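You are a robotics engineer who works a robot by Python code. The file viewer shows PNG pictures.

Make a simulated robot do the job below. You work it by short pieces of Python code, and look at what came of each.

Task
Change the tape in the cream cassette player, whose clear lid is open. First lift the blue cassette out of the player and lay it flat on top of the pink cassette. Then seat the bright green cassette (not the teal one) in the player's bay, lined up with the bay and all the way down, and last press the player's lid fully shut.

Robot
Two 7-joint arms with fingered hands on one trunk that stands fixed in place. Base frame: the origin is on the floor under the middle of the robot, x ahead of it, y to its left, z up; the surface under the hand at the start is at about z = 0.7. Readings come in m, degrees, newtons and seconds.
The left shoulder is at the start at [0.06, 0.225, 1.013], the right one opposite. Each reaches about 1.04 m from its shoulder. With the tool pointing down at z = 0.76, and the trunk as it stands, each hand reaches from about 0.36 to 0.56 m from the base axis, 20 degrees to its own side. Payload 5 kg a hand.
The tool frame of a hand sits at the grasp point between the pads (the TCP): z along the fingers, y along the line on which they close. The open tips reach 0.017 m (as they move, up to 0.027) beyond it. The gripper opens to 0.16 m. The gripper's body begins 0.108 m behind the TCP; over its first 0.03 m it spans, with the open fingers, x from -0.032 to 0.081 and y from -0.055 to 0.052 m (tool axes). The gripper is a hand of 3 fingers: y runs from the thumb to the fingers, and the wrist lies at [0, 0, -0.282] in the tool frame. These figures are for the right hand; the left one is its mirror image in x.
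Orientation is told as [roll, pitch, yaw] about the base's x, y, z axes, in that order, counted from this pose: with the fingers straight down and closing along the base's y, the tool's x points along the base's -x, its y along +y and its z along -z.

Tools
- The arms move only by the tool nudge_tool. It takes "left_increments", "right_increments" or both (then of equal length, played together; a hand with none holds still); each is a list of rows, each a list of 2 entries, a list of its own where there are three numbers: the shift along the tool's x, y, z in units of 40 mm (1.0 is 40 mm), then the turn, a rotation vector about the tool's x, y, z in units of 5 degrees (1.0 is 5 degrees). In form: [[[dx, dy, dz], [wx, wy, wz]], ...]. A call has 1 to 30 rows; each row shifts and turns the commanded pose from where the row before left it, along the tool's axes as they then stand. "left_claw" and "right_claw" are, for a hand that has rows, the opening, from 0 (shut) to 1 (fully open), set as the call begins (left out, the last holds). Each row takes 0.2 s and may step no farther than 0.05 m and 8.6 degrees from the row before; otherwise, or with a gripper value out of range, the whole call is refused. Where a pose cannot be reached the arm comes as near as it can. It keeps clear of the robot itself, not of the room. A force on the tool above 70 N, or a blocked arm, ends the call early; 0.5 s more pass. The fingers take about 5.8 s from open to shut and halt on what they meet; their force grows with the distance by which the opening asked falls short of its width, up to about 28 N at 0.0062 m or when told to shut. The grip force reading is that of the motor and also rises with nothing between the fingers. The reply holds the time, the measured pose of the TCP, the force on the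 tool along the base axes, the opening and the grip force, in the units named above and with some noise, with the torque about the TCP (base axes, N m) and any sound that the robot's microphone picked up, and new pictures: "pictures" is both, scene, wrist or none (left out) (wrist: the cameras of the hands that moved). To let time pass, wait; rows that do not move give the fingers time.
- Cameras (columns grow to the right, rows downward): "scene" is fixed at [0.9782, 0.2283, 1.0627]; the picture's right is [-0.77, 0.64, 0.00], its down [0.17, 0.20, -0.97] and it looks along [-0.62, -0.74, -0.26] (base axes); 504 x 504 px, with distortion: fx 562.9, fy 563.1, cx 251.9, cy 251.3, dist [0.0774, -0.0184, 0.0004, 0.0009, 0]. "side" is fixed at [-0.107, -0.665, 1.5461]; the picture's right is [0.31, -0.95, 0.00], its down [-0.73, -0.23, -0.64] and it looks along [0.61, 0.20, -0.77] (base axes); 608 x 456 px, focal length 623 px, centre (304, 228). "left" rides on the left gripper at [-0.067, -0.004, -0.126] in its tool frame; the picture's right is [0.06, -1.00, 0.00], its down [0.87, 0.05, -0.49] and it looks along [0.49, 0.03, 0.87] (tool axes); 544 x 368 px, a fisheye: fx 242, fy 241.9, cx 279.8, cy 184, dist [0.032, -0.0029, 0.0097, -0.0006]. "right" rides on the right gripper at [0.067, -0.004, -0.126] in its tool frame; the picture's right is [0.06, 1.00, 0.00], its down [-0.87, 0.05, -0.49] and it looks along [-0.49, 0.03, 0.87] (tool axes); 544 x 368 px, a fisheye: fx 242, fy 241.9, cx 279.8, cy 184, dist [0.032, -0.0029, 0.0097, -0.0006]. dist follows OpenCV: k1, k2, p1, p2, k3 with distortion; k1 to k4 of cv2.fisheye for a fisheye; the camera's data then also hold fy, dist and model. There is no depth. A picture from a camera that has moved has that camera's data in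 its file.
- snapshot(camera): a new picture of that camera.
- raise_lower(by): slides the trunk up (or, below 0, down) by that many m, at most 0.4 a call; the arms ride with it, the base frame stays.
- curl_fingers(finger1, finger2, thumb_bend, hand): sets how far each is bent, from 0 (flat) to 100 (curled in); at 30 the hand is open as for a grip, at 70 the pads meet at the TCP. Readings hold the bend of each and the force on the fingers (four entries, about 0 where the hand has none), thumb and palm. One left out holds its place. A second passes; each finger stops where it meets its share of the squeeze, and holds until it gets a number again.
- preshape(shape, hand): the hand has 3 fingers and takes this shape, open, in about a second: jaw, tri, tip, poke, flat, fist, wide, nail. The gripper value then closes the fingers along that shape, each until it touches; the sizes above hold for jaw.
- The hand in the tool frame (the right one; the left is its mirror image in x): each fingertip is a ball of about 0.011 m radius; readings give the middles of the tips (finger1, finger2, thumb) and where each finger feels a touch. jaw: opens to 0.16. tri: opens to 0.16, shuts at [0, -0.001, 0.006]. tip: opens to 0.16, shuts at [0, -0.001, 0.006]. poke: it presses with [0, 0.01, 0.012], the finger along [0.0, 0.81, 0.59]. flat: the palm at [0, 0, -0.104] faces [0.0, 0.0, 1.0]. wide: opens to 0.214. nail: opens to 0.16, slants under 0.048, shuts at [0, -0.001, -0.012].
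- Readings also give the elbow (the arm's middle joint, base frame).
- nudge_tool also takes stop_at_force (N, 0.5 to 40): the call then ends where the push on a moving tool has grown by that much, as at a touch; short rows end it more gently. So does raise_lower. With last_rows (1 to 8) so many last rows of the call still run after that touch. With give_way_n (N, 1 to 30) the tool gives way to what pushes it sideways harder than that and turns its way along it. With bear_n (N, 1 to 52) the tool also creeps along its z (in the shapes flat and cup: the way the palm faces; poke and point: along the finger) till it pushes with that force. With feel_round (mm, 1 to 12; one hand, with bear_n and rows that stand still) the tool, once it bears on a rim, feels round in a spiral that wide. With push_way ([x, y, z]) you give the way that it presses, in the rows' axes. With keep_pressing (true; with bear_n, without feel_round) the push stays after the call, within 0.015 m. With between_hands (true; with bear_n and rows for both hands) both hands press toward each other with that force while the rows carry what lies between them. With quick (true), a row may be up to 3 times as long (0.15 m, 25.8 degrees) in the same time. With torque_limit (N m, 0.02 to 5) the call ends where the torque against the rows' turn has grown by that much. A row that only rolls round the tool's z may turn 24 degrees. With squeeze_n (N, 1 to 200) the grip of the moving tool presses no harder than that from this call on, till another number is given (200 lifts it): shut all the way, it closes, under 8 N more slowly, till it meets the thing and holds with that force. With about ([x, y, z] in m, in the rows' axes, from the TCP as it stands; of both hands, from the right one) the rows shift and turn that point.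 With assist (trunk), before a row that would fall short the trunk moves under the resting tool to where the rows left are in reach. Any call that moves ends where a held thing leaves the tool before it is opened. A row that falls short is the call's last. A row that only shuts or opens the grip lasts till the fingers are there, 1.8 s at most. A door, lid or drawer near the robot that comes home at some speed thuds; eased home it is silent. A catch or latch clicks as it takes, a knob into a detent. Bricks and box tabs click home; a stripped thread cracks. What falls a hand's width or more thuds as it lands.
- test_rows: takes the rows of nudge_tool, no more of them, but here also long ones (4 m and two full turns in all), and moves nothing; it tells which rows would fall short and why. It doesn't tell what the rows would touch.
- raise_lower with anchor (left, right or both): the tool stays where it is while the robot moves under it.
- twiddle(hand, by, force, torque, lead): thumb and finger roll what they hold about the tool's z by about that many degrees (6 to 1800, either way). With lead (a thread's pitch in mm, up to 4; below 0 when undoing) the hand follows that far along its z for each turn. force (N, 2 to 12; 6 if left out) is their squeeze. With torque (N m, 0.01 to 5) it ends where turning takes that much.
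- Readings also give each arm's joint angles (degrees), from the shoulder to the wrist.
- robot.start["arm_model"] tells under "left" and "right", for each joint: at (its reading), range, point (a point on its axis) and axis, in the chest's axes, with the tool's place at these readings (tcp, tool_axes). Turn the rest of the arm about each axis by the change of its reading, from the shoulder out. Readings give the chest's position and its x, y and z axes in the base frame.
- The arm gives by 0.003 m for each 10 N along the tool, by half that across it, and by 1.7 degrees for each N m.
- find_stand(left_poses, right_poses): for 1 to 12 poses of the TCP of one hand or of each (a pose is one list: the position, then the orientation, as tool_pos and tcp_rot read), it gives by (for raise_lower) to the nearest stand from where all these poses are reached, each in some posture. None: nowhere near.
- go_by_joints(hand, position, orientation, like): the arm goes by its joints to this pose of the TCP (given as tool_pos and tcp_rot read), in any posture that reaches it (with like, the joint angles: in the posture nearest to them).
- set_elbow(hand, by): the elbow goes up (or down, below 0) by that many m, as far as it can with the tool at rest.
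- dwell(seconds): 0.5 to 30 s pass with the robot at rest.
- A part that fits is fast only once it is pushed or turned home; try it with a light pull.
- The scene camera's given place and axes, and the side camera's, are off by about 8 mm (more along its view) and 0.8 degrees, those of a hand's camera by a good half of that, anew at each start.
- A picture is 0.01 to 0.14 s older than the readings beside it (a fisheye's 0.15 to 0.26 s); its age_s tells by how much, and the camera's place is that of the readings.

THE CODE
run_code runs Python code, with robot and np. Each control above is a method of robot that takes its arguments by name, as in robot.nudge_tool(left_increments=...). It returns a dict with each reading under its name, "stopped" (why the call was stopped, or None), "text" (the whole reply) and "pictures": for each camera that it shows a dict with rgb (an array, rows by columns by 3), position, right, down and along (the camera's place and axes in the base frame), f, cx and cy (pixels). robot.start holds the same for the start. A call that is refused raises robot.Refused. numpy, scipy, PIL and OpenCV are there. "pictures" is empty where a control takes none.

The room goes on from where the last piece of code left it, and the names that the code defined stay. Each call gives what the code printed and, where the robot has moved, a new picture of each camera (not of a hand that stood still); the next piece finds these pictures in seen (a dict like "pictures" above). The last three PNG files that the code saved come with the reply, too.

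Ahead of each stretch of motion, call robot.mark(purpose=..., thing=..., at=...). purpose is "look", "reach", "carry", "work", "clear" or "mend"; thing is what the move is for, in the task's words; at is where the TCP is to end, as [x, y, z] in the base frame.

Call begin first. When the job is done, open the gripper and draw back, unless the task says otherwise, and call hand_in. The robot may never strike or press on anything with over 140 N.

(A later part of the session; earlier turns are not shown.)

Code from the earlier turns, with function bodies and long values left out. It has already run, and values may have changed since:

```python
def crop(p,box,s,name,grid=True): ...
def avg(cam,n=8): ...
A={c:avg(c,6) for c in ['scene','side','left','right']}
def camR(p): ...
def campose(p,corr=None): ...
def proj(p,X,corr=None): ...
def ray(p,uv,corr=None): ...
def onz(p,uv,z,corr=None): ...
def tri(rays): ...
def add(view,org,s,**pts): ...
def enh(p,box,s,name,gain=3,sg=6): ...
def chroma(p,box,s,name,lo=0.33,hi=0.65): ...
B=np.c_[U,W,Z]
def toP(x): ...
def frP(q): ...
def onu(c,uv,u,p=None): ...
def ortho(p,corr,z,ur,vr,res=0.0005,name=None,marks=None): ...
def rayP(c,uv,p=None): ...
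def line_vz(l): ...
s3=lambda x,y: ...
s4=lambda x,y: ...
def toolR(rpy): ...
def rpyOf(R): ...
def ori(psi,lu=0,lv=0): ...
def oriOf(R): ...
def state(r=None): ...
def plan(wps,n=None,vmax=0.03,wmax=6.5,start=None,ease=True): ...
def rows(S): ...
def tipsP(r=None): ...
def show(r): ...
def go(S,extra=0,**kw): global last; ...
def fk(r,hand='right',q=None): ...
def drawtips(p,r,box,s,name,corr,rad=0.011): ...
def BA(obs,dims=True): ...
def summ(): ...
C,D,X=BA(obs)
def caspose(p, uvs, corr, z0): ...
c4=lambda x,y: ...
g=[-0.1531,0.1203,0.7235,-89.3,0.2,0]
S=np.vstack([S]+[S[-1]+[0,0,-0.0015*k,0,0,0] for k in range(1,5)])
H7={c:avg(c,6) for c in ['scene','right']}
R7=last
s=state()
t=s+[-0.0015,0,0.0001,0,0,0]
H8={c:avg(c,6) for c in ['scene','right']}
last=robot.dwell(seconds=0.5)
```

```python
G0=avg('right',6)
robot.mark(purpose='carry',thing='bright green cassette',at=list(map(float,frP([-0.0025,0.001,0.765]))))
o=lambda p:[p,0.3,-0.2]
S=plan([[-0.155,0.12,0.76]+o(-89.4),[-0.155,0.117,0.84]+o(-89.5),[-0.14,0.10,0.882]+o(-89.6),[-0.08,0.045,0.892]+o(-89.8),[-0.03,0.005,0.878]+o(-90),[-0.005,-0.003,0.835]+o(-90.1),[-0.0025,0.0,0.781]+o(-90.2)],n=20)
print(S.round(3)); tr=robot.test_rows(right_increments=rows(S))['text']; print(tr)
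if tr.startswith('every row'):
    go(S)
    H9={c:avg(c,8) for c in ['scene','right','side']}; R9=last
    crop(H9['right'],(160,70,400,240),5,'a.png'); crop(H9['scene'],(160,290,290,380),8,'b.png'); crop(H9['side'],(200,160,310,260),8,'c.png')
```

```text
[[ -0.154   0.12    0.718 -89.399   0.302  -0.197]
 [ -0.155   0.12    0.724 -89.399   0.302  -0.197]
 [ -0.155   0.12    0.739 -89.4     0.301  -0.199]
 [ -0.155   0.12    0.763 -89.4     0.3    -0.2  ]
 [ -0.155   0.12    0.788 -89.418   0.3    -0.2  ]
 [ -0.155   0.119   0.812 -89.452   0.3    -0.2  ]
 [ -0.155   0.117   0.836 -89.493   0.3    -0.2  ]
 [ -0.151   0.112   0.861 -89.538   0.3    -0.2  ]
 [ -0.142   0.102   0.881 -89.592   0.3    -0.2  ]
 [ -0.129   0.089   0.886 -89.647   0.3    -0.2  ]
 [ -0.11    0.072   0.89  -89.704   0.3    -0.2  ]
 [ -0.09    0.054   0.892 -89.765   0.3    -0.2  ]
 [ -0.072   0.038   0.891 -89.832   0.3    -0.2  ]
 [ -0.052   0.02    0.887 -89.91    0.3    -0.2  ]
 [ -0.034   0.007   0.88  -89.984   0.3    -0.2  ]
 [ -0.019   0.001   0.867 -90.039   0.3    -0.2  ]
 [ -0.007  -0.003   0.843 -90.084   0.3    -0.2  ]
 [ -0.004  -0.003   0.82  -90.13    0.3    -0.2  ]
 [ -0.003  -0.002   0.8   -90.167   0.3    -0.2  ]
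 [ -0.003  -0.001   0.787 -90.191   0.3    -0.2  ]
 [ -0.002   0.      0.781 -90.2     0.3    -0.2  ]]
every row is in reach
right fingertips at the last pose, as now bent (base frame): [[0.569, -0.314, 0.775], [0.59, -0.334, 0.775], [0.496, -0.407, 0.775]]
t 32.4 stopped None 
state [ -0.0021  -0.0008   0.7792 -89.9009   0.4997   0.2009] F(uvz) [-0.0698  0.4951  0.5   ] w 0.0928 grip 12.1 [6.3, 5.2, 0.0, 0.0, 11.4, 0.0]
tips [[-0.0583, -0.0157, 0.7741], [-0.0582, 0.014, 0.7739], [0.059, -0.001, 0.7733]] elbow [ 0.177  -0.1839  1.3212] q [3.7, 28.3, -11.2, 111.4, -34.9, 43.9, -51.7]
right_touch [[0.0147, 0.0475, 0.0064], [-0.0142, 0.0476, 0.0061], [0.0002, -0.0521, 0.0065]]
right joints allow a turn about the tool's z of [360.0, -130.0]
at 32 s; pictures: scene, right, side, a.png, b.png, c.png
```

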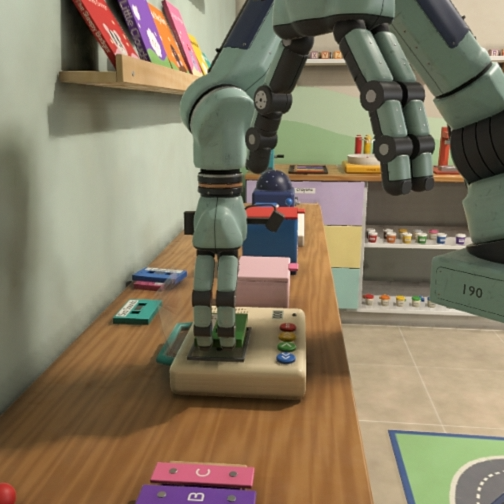

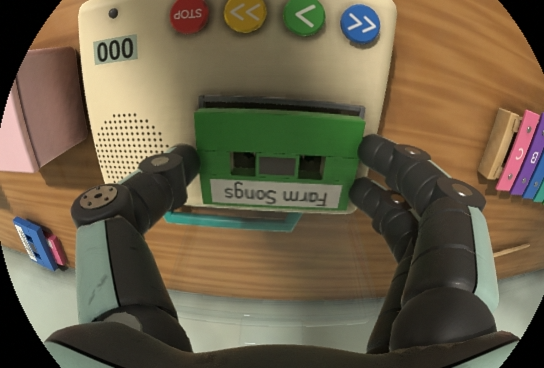

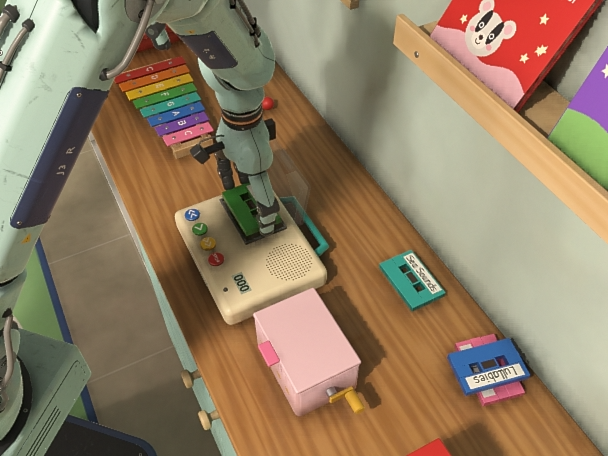

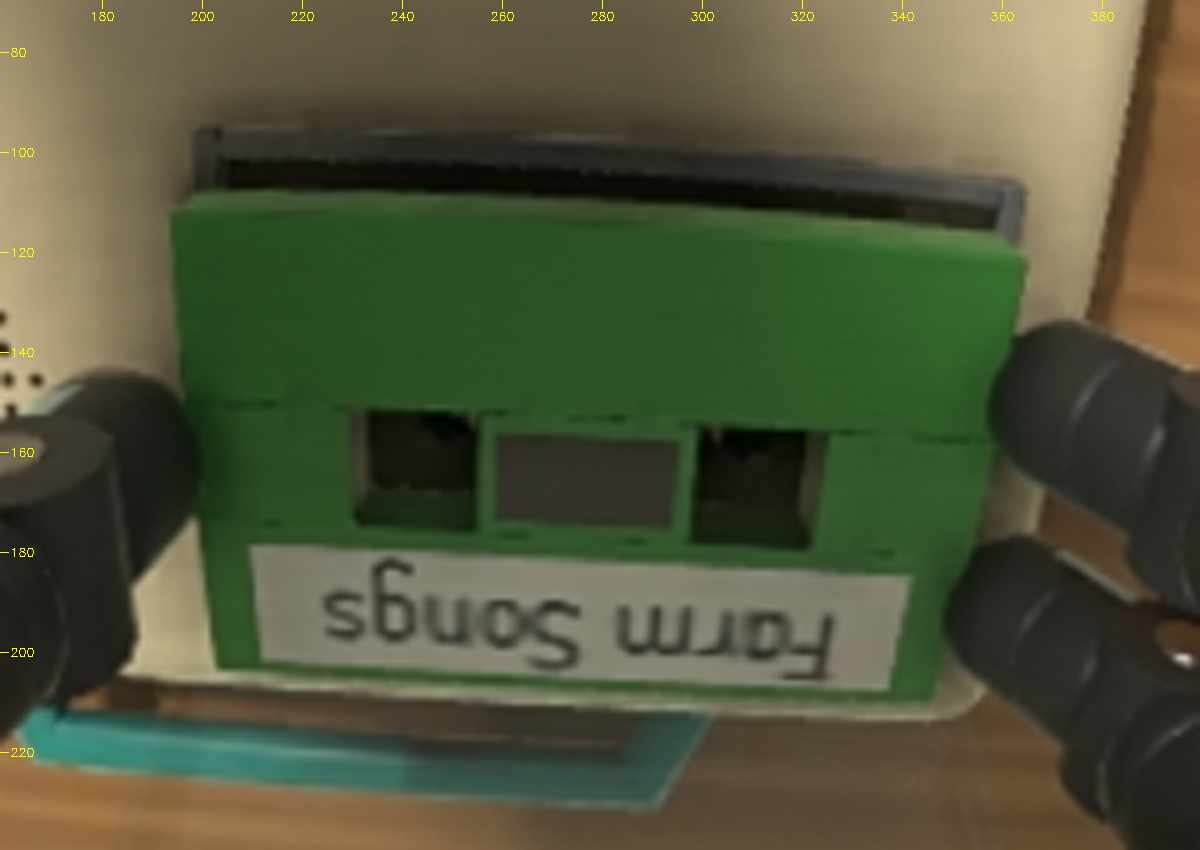

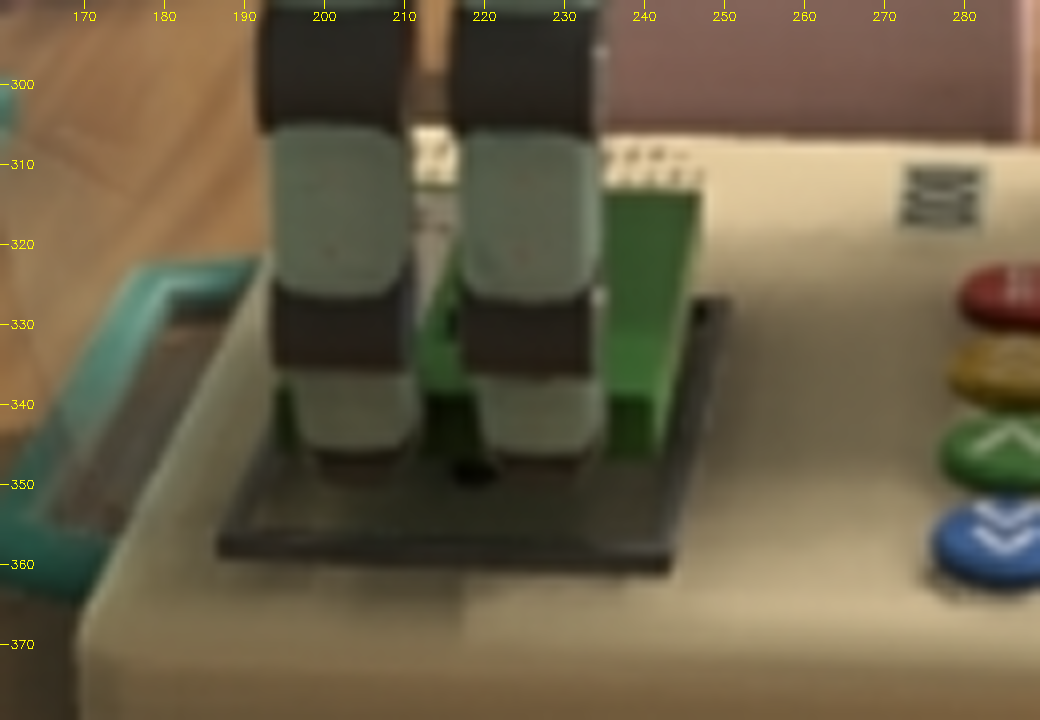

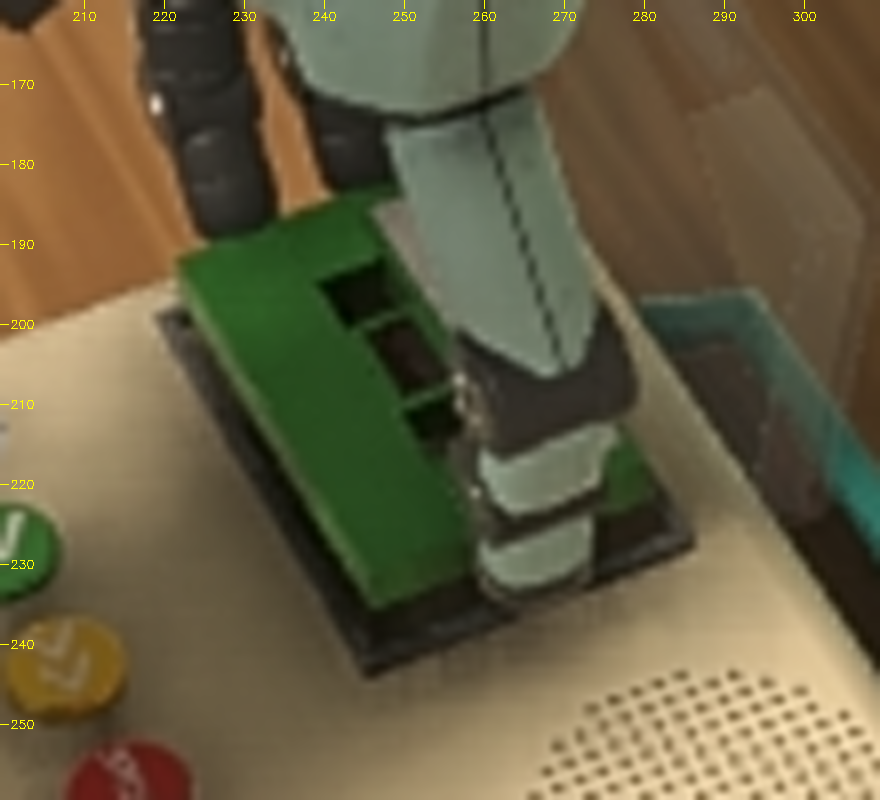

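```python
c5=lambda x,y:(160+x/5-.5,70+y/5-.5)
q=caspose(H9['right'],[c5(935,701),c5(216,667),c5(171,211),c5(1028,259)],C['right'],0.773); ax=q[1]-q[0]+q[2]-q[3]; print(q,q.mean(0),np.degrees(np.arctan2(ax[1],ax[0])))
for z in (0.7499,0.749):
    f=np.array([toP(onz(H9['right'],u,z,C['right'])) for u in (c5(193,131),c5(1027,185),c5(218,158),c5(997,205))]); print(f,f[:2].mean(0),f[2:].mean(0),np.degrees(np.arctan2(*(f[0]-f[1])[1::-1])),np.degrees(np.arctan2(*(f[2]-f[3])[1::-1])))
print('cass front edge',np.degrees(np.arctan2(*(q[2]-q[3])[1::-1])))
s8=lambda x,y:(160+x/8-.5,290+y/8-.5); d8=lambda x,y:(200+x/8-.5,160+y/8-.5)
print('BL',toP(tri([ray(A['scene'],s8(655,396),C['scene']),ray(A['side'],d8(177,260),C['side'])])),toP(X['yFL']))
print('BR',toP(tri([ray(A['scene'],s8(700,191),C['scene']),ray(A['side'],d8(378,580),C['side'])])),toP(X['yFR']))
```

```text
res [-0.59  0.23  0.39  0.17 -0.07 -0.06  0.25 -0.31]
[[-0.0491  0.0313  0.7712]
 [ 0.0508  0.0326  0.7704]
 [ 0.0517 -0.0314  0.7713]
 [-0.0483 -0.0327  0.772 ]] [ 0.0013 -0.      0.7712] 0.7378474707169624
[[ 0.0555 -0.0372  0.7499]
 [-0.0549 -0.0376  0.7499]
 [ 0.0522 -0.0336  0.7499]
 [-0.0511 -0.0343  0.7499]] [ 0.0003 -0.0374  0.7499] [ 0.0005 -0.0339  0.7499] 0.1877396995008184 0.39940769618847954
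[[ 0.0558 -0.0371  0.749 ]
 [-0.0552 -0.0374  0.749 ]
 [ 0.0524 -0.0334  0.749 ]
 [-0.0514 -0.0341  0.749 ]] [ 0.0003 -0.0373  0.749 ] [ 0.0005 -0.0338  0.749 ] 0.18773969950081643 0.39940769618848326
cass front edge 0.7378474707169502
BL [-0.0476 -0.0327  0.774 ] [-0.0565 -0.0366  0.7499]
BR [ 0.052  -0.0305  0.7724] [ 0.0551 -0.0375  0.7498]
at 32 s; pictures: none, as the robot has not moved
```

```python
s=state()
S=plan([s+[-0.0017,0.0008,-0.005,-0.75,-0.5,-0.4]],n=2,ease=False)
S=np.vstack([S]+[S[-1]+[0,0,-0.0018*k,0,0,0] for k in range(1,8)])
go(S,stop_at_force=3);
H10={c:avg(c,8) for c in ['scene','right','side']}; R10=last
crop(H10['right'],(160,70,400,240),5,'a.png'); crop(H10['scene'],(160,290,290,380),8,'b.png'); crop(H10['side'],(200,160,310,260),8,'c.png')
```

```text
t 34.9 stopped stopped in row 9 (right hand): the force on the tool changed by as much as was asked; the commanded pose now lies on the row's line, as far along as the tool got 
state [ -0.005    0.0011   0.7661 -90.5987   0.2948  -0.5031] F(uvz) [ 0.0703 -0.2123  0.2   ] w 0.0928 grip 12.4 [6.8, 5.6, 0.0, 0.1, 11.4, 0.1]
tips [[-0.0614, -0.0131, 0.7607], [-0.061, 0.0166, 0.7608], [0.056, 0.0002, 0.7604]] elbow [ 0.1681 -0.1781  1.316 ] q [3.2, 30.0, -12.1, 111.6, -35.2, 41.4, -49.1]
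right_touch [[0.0148, 0.0482, 0.0064], [-0.0153, 0.0494, 0.0075], [-0.0006, -0.0522, 0.0059]]
right joints allow a turn about the tool's z of [360.0, -140.0]
stopped in row 9 (right hand) the force on the tool changed by as much as was asked; the commanded pose now lies on the row's line, as far along as the tool got
at 35 s; pictures: scene, right, side, a.png, b.png, c.png
```

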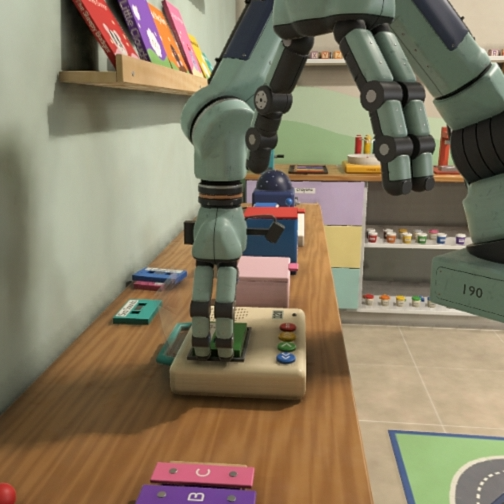

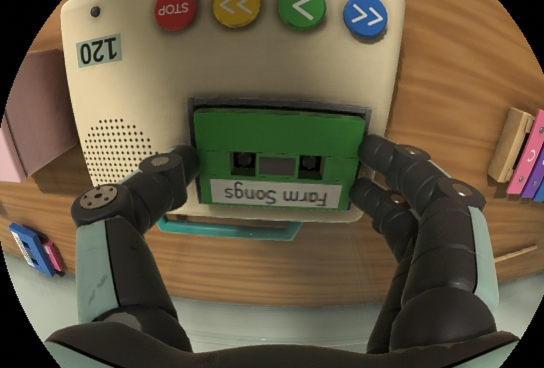

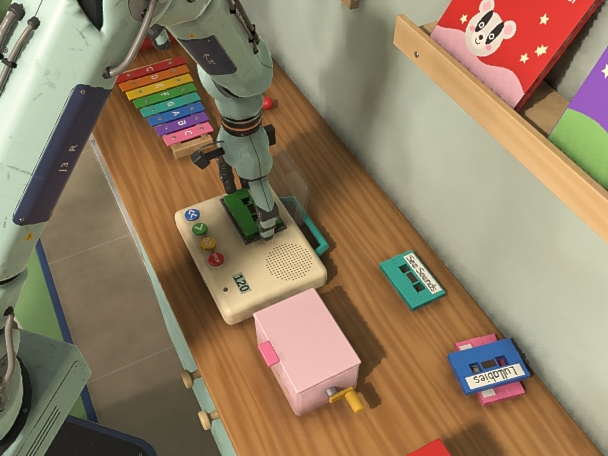

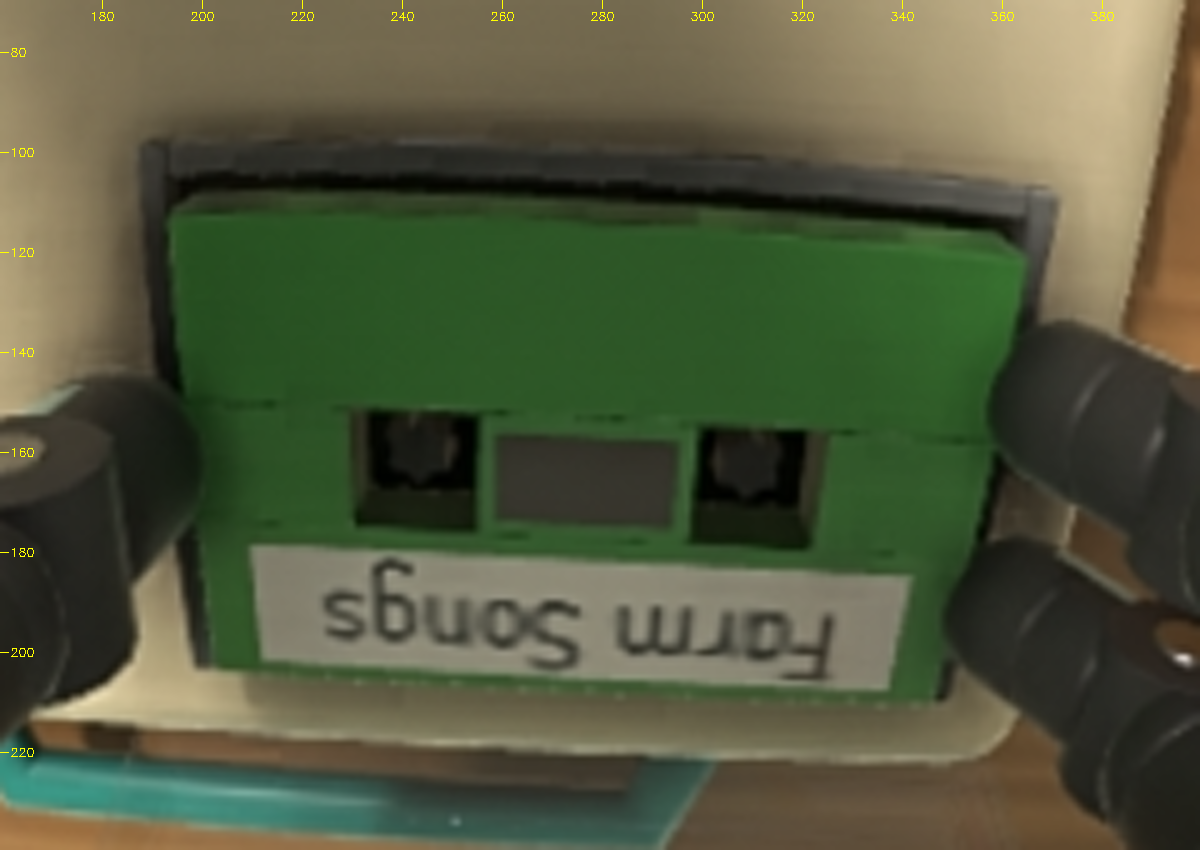

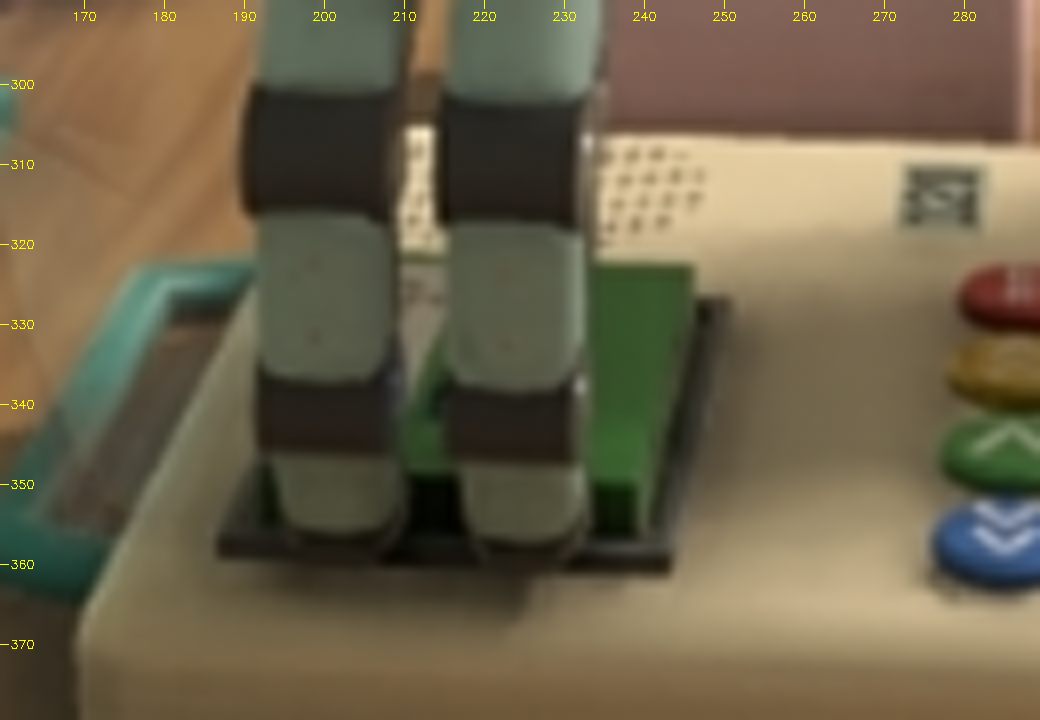

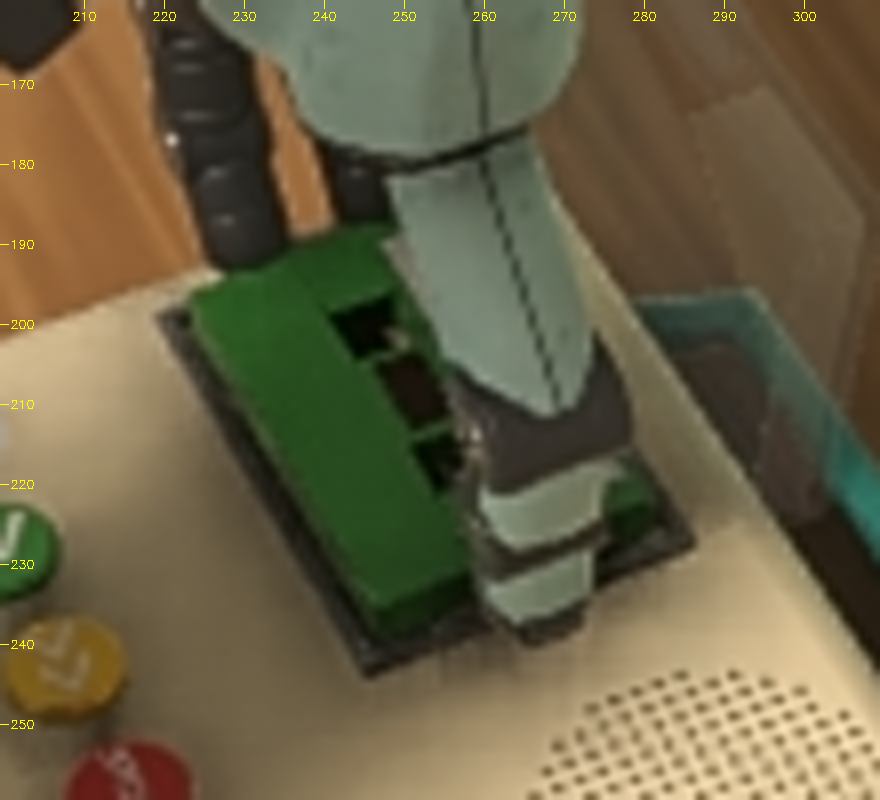

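```python
s=state(); s1=s+[0,0,0.0004,0,0,0]
e=[-0.003,0.004,0.808,-90.3,0,0]
robot.mark(purpose='clear',thing='bright green cassette',at=list(map(float,frP(e[:3]))))
S=np.vstack([s,s1,s1,s1,plan([e],n=5,start=s1)])
go(S,right_claw=0.69);
H11={c:avg(c,12) for c in ['scene','right','side']}; R11=last
crop(H11['right'],(160,60,400,230),5,'a.png'); crop(H11['scene'],(160,290,290,380),8,'b.png'); crop(H11['side'],(200,160,310,260),8,'c.png')
```

```text
t 38.0 stopped None 
state [ -0.0018   0.0053   0.8073 -90.6     -0.3      0.0031] F(uvz) [ 0.0711  0.212  -0.9   ] w 0.1105 grip 0.1 [0.0, 0.0, 0.0, 0.0, 0.0, 0.0]
tips [[-0.0678, -0.0091, 0.8008], [-0.0679, 0.0208, 0.8008], [0.0658, 0.0048, 0.8035]] elbow [ 0.1832 -0.1958  1.3294] q [2.3, 26.2, -11.3, 109.7, -36.1, 49.1, -52.7]
right joints allow a turn about the tool's z of [360.0, -130.0]
at 38 s; pictures: scene, right, side, a.png, b.png, c.png
```

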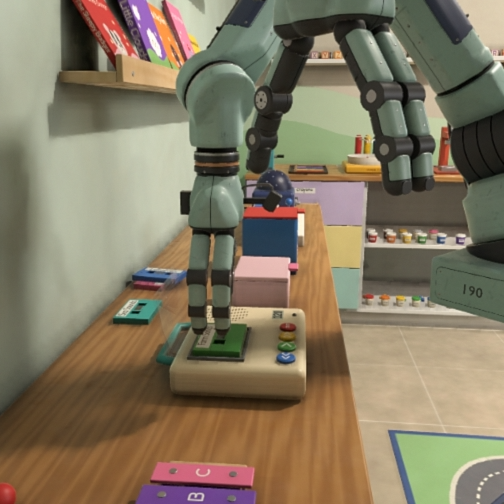

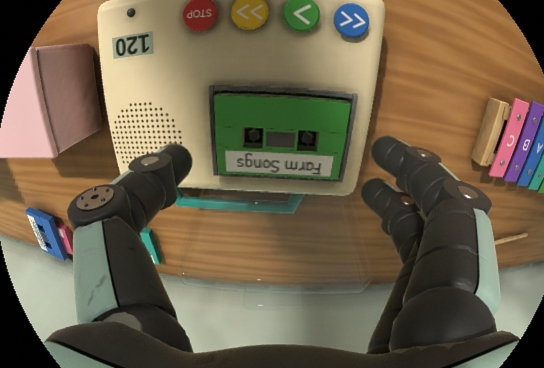

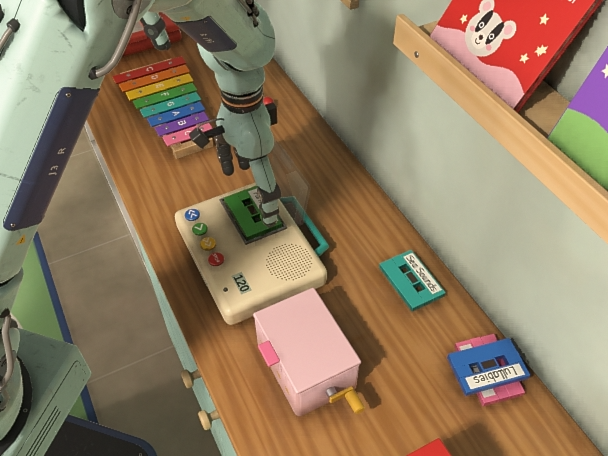

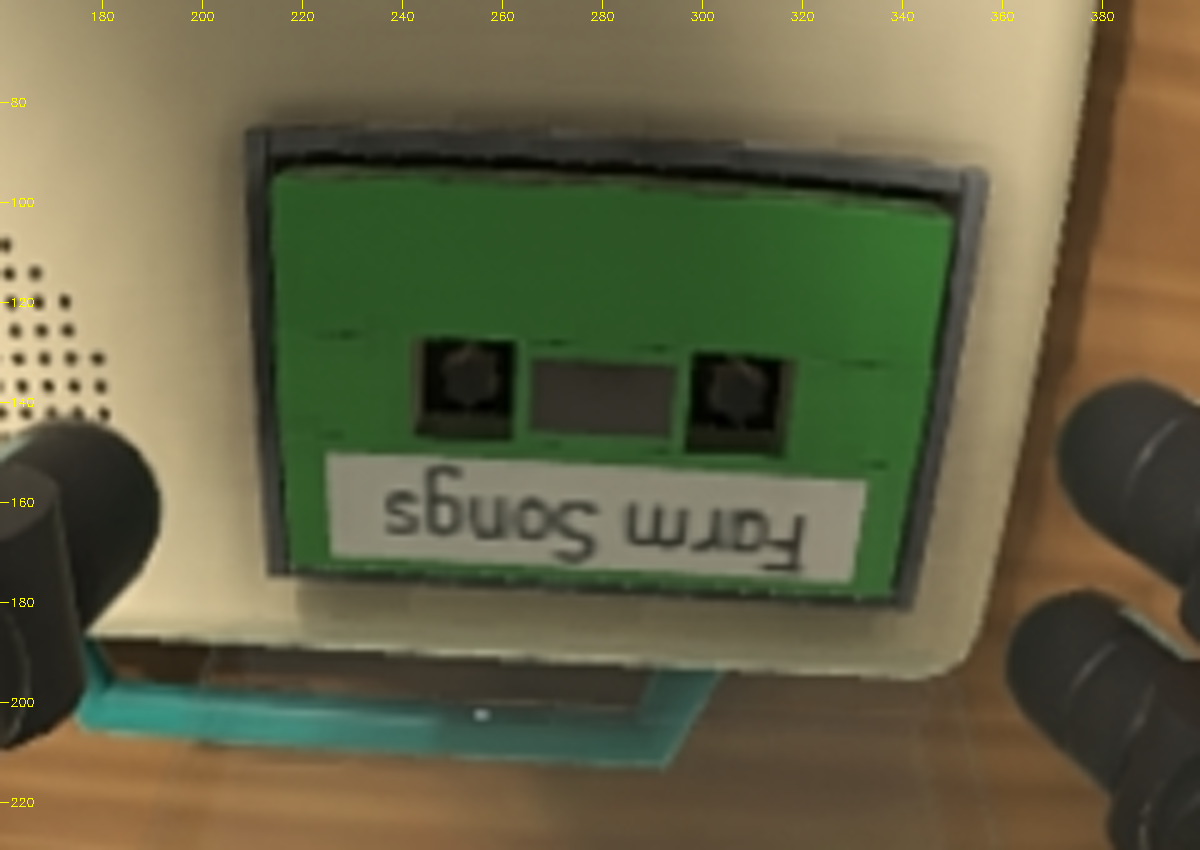

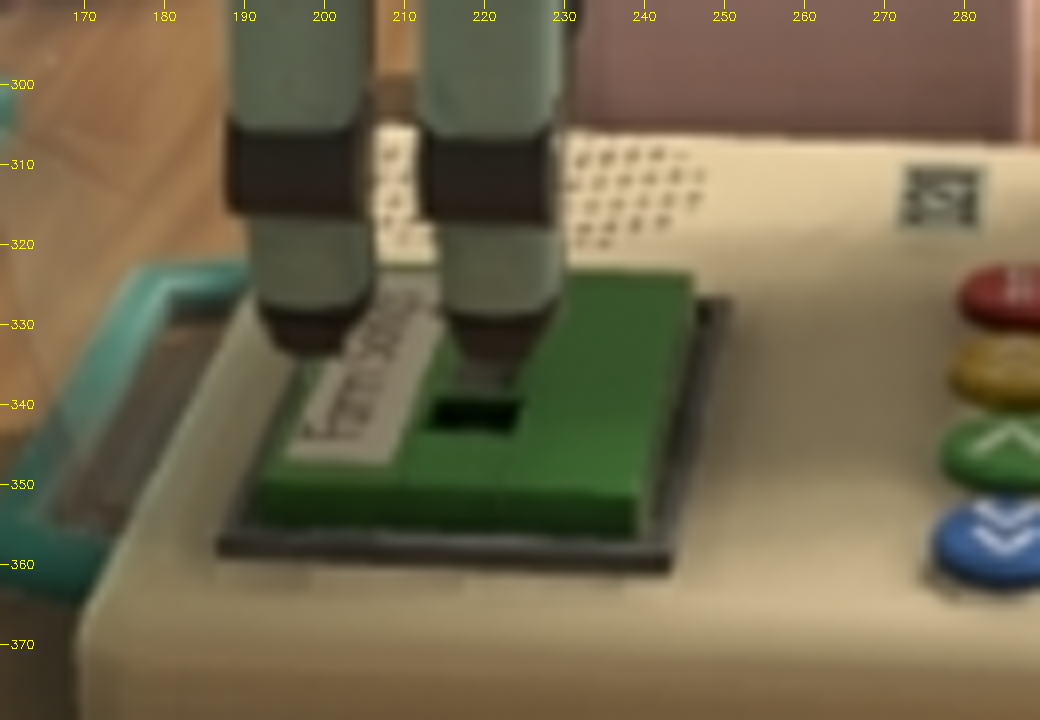

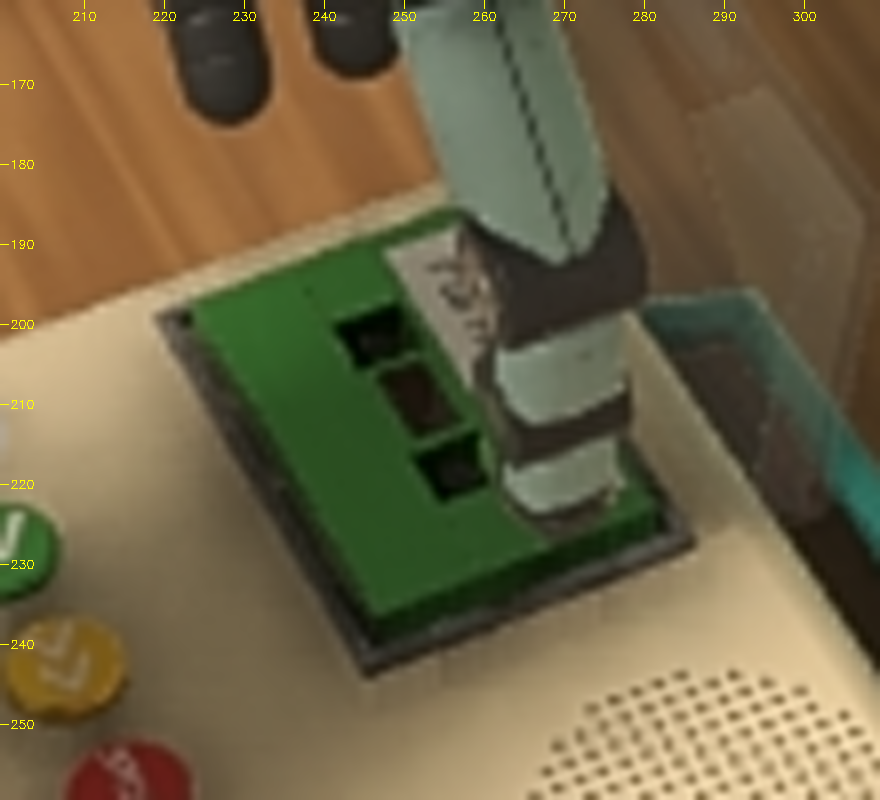

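```python
c5=lambda x,y:(160+x/5-.5,60+y/5-.5)
rw=lambda p,uv:ray(p,uv,C['right']); rs=lambda uv:ray(A['scene'],uv,C['scene']); rd=lambda uv:ray(A['side'],uv,C['side'])
print('BL',toP(tri([rs(s8(637,495)),rd(d8(189,304)),rw(H11['right'],c5(952,217))])))
print('BR',toP(tri([rs(s8(695,274)),rd(d8(379,618)),rw(H11['right'],c5(272,181))])))
print('TL',toP(tri([rs(s8(255,481)),rw(H11['right'],c5(890,597))])))
print('TR',toP(tri([rd(d8(658,504)),rw(H11['right'],c5(292,568))])))
print('rim FL',toP(tri([rs(s8(673,553)),rd(d8(155,317)),rw(H11['right'],c5(989,177))])),'led',toP(tri([rs((293.8,314.2)),rd((225.1,289.3)),rw(H11['right'],(131,12.7))])))
enh(H11['right'],(150,170,420,340),4,'a.png',gain=3,sg=8)
enh(H11['side'],(250,135,320,235),9,'b.png',gain=3,sg=8)
```

```text
BL [-0.0496 -0.0303  0.7572]
BR [ 0.0502 -0.03    0.7572]
TL [-0.0495  0.0342  0.7571]
TR [0.0504 0.0331 0.7599]
rim FL [-0.0563 -0.0365  0.7501] led [ 0.1227 -0.1003  0.7475]
at 38 s; pictures: a.png, b.png
```

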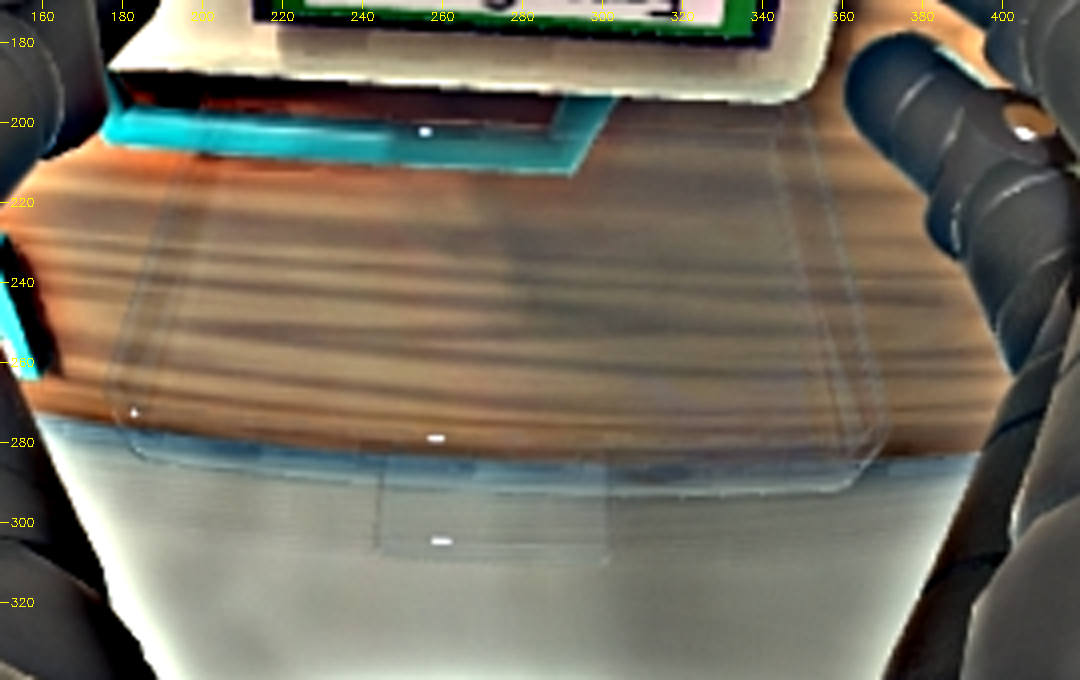

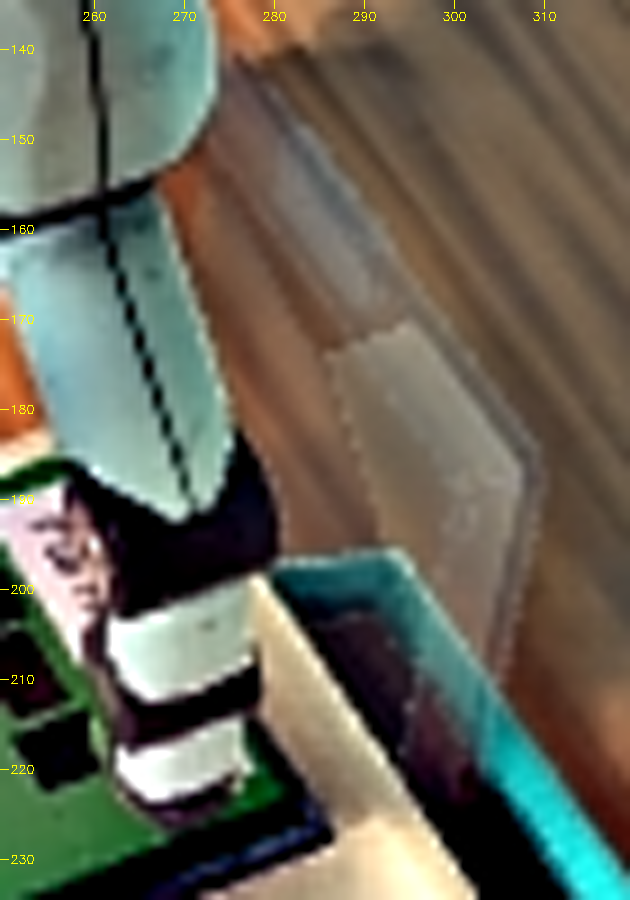

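```python
def vz(rays):
    M=np.zeros((2,2));b=np.zeros(2)
    for t,d in rays:
        t=toP(t); d=d@B; d=d[1:]/np.linalg.norm(d[1:]); Q=np.eye(2)-np.outer(d,d); M+=Q;b+=Q@t[1:]
    return np.linalg.solve(M,b)
def atv(r,v):
    t,d=r; t=toP(t); d=d@B; return t+d*(v-t[1])/d[1]
print('TR by scene',toP(onz(A['scene'],s8(385,266),0.7572,C['scene'])))
print('outer top edge',vz([rd((309.5,184)),rd((297,167)),rw(H11['right'],(320,293)),rs((154,295)),rs((172,266))]))
print('tab tip',vz([rd((288,154)),rw(H11['right'],(272,309))]),atv(rw(H11['right'],(272,309)),0.08),atv(rw(H11['right'],(244,308)),0.08),atv(rw(H11['right'],(302,310)),0.08))
print('corners',atv(rw(H11['right'],(184,284)),0.078),atv(rw(H11['right'],(361,291)),0.078),atv(rw(H11['right'],(176,267)),0.058),atv(rw(H11['right'],(371,277)),0.058))
```

```text
TR by scene [0.0471 0.0283 0.7572]
outer top edge [0.0804 0.8379]
tab tip [0.073  0.8549] [0.0011 0.08   0.8507] [0.0189 0.08   0.8512] [-0.018  0.08   0.851]
corners [0.0621 0.078  0.8386] [-0.0601  0.078   0.8381] [0.0626 0.058  0.8404] [-0.0603  0.058   0.8415]
at 38 s; pictures: none, as the robot has not moved
```

```python
o=[-90.2,0,0]
e=[0.005,0.121,0.825]+o
robot.mark(purpose='reach',thing="player's lid",at=list(map(float,frP(e[:3]))))
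S=plan([[0,0.02,0.858]+o,[0.003,0.065,0.888]+o,[0.005,0.115,0.878]+o,[0.005,0.128,0.85]+o,e],n=14)
print(S.round(3))
go(S,right_claw=0.17);
H12={c:avg(c,8) for c in ['scene','right']}
enh(H12['scene'],(110,230,260,380),6,'a.png',gain=2)
```

```text
[[ -0.002   0.005   0.807 -90.6    -0.3     0.003]
 [ -0.002   0.006   0.813 -90.545  -0.259   0.003]
 [ -0.001   0.007   0.826 -90.418  -0.163   0.002]
 [ -0.001   0.013   0.844 -90.259  -0.044   0.   ]
 [  0.      0.021   0.859 -90.2     0.      0.   ]
 [  0.001   0.033   0.873 -90.2     0.      0.   ]
 [  0.002   0.05    0.884 -90.2     0.      0.   ]
 [  0.003   0.068   0.888 -90.2     0.      0.   ]
 [  0.004   0.088   0.886 -90.2     0.      0.   ]
 [  0.005   0.107   0.881 -90.2     0.      0.   ]
 [  0.005   0.12    0.873 -90.2     0.      0.   ]
 [  0.005   0.128   0.854 -90.2     0.      0.   ]
 [  0.005   0.127   0.839 -90.2     0.      0.   ]
 [  0.005   0.123   0.829 -90.2     0.      0.   ]
 [  0.005   0.121   0.825 -90.2     0.      0.   ]]
t 41.2 stopped None 
state [  0.0032   0.1206   0.8246 -89.9999   0.1     -0.1   ] F(uvz) [-0.6375 -0.6353  0.6   ] w 0.027 grip 0.1 [0.0, 0.1, 0.0, 0.1, 0.1, 0.0]
tips [[-0.0197, 0.1055, 0.8182], [-0.0201, 0.1351, 0.8173], [0.0284, 0.1203, 0.8192]] elbow [ 0.1741 -0.1492  1.2875] q [10.4, 33.8, -10.0, 87.0, -34.2, 63.0, -70.9]
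right joints allow a turn about the tool's z of [350.0, -110.0]
at 41 s; pictures: scene, right, side, a.png
```

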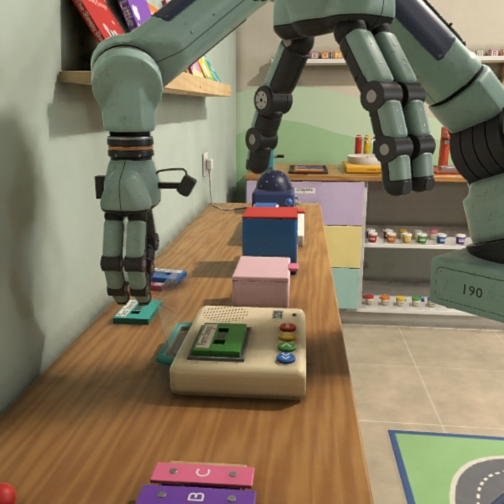

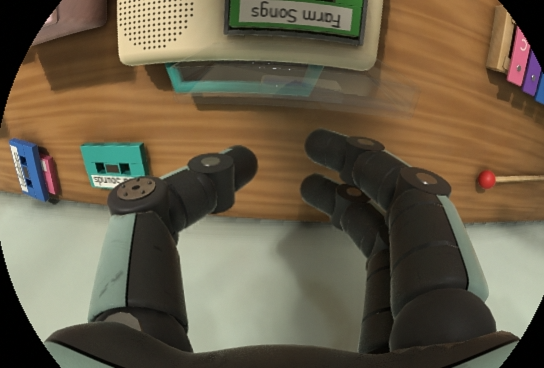

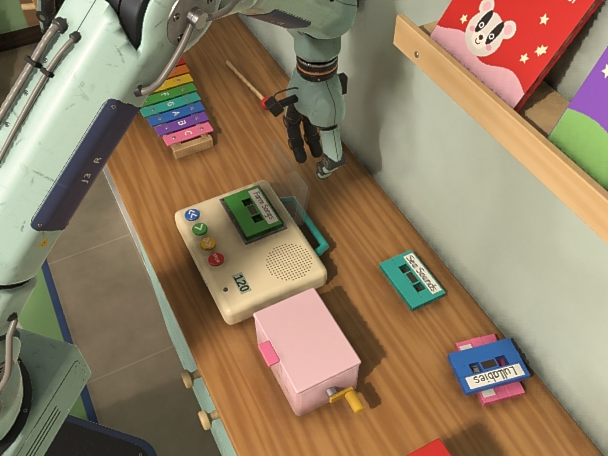

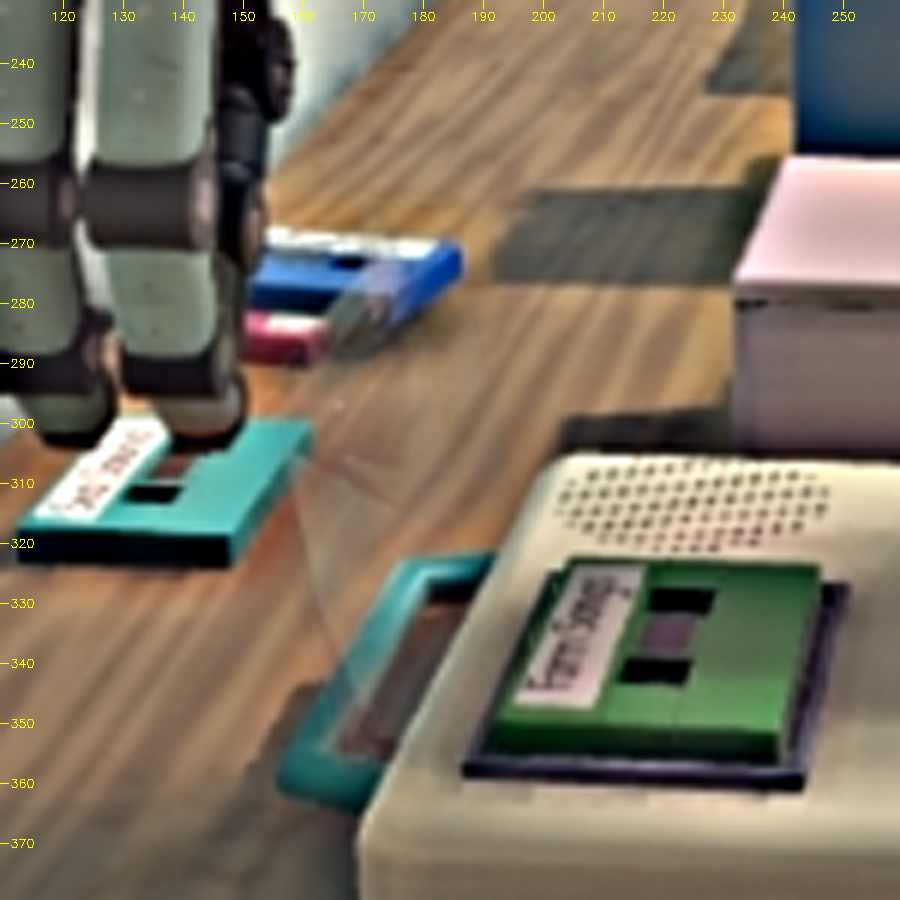

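```python
def arc(th,r=0.074,h=0.0265):
    t=np.radians(th); return [0.004,0.046-r*np.cos(t)+h*np.sin(t)+0.015,0.752+r*np.sin(t)+h*np.cos(t)+0.006,-90.1,0,0]
robot.mark(purpose='work',thing="player's lid",at=list(map(float,frP(arc(0)[:3]))))
S=np.array([state()]+[arc(t) for t in np.linspace(103,14,12)]); print(S.round(3))
go(S,stop_at_force=5);
H13={c:avg(c,10) for c in ['scene','right','side']}
crop(H13['scene'],(150,260,310,390),7,'a.png'); crop(H13['right'],(150,20,420,240),4,'b.png')
```

```text
[[  0.003   0.121   0.825 -90.      0.1    -0.1  ]
 [  0.004   0.103   0.824 -90.1     0.      0.   ]
 [  0.004   0.094   0.829 -90.1     0.      0.   ]
 [  0.004   0.083   0.833 -90.1     0.      0.   ]
 [  0.004   0.073   0.836 -90.1     0.      0.   ]
 [  0.004   0.061   0.837 -90.1     0.      0.   ]
 [  0.004   0.05    0.836 -90.1     0.      0.   ]
 [  0.004   0.04    0.834 -90.1     0.      0.   ]
 [  0.004   0.029   0.83  -90.1     0.      0.   ]
 [  0.004   0.019   0.825 -90.1     0.      0.   ]
 [  0.004   0.01    0.818 -90.1     0.      0.   ]
 [  0.004   0.002   0.81  -90.1     0.      0.   ]
 [  0.004  -0.004   0.802 -90.1     0.      0.   ]]
t 47.1 stopped None 
state [  0.0058  -0.0067   0.8009 -90.2      0.2     -0.0007] F(uvz) [-0.7074 -0.1402  0.6   ] w 0.027 grip 0.1 [0.0, 0.0, 0.0, 0.1, 0.0, 0.0]
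tips [[-0.0185, -0.0219, 0.7948], [-0.0175, 0.0079, 0.7936], [0.031, -0.007, 0.7954]] elbow [ 0.1906 -0.1973  1.3351] q [2.4, 25.2, -11.5, 112.6, -36.0, 46.6, -51.8]
right joints allow a turn about the tool's z of [360.0, -130.0]
at 47 s; pictures: scene, right, side, a.png, b.png
```

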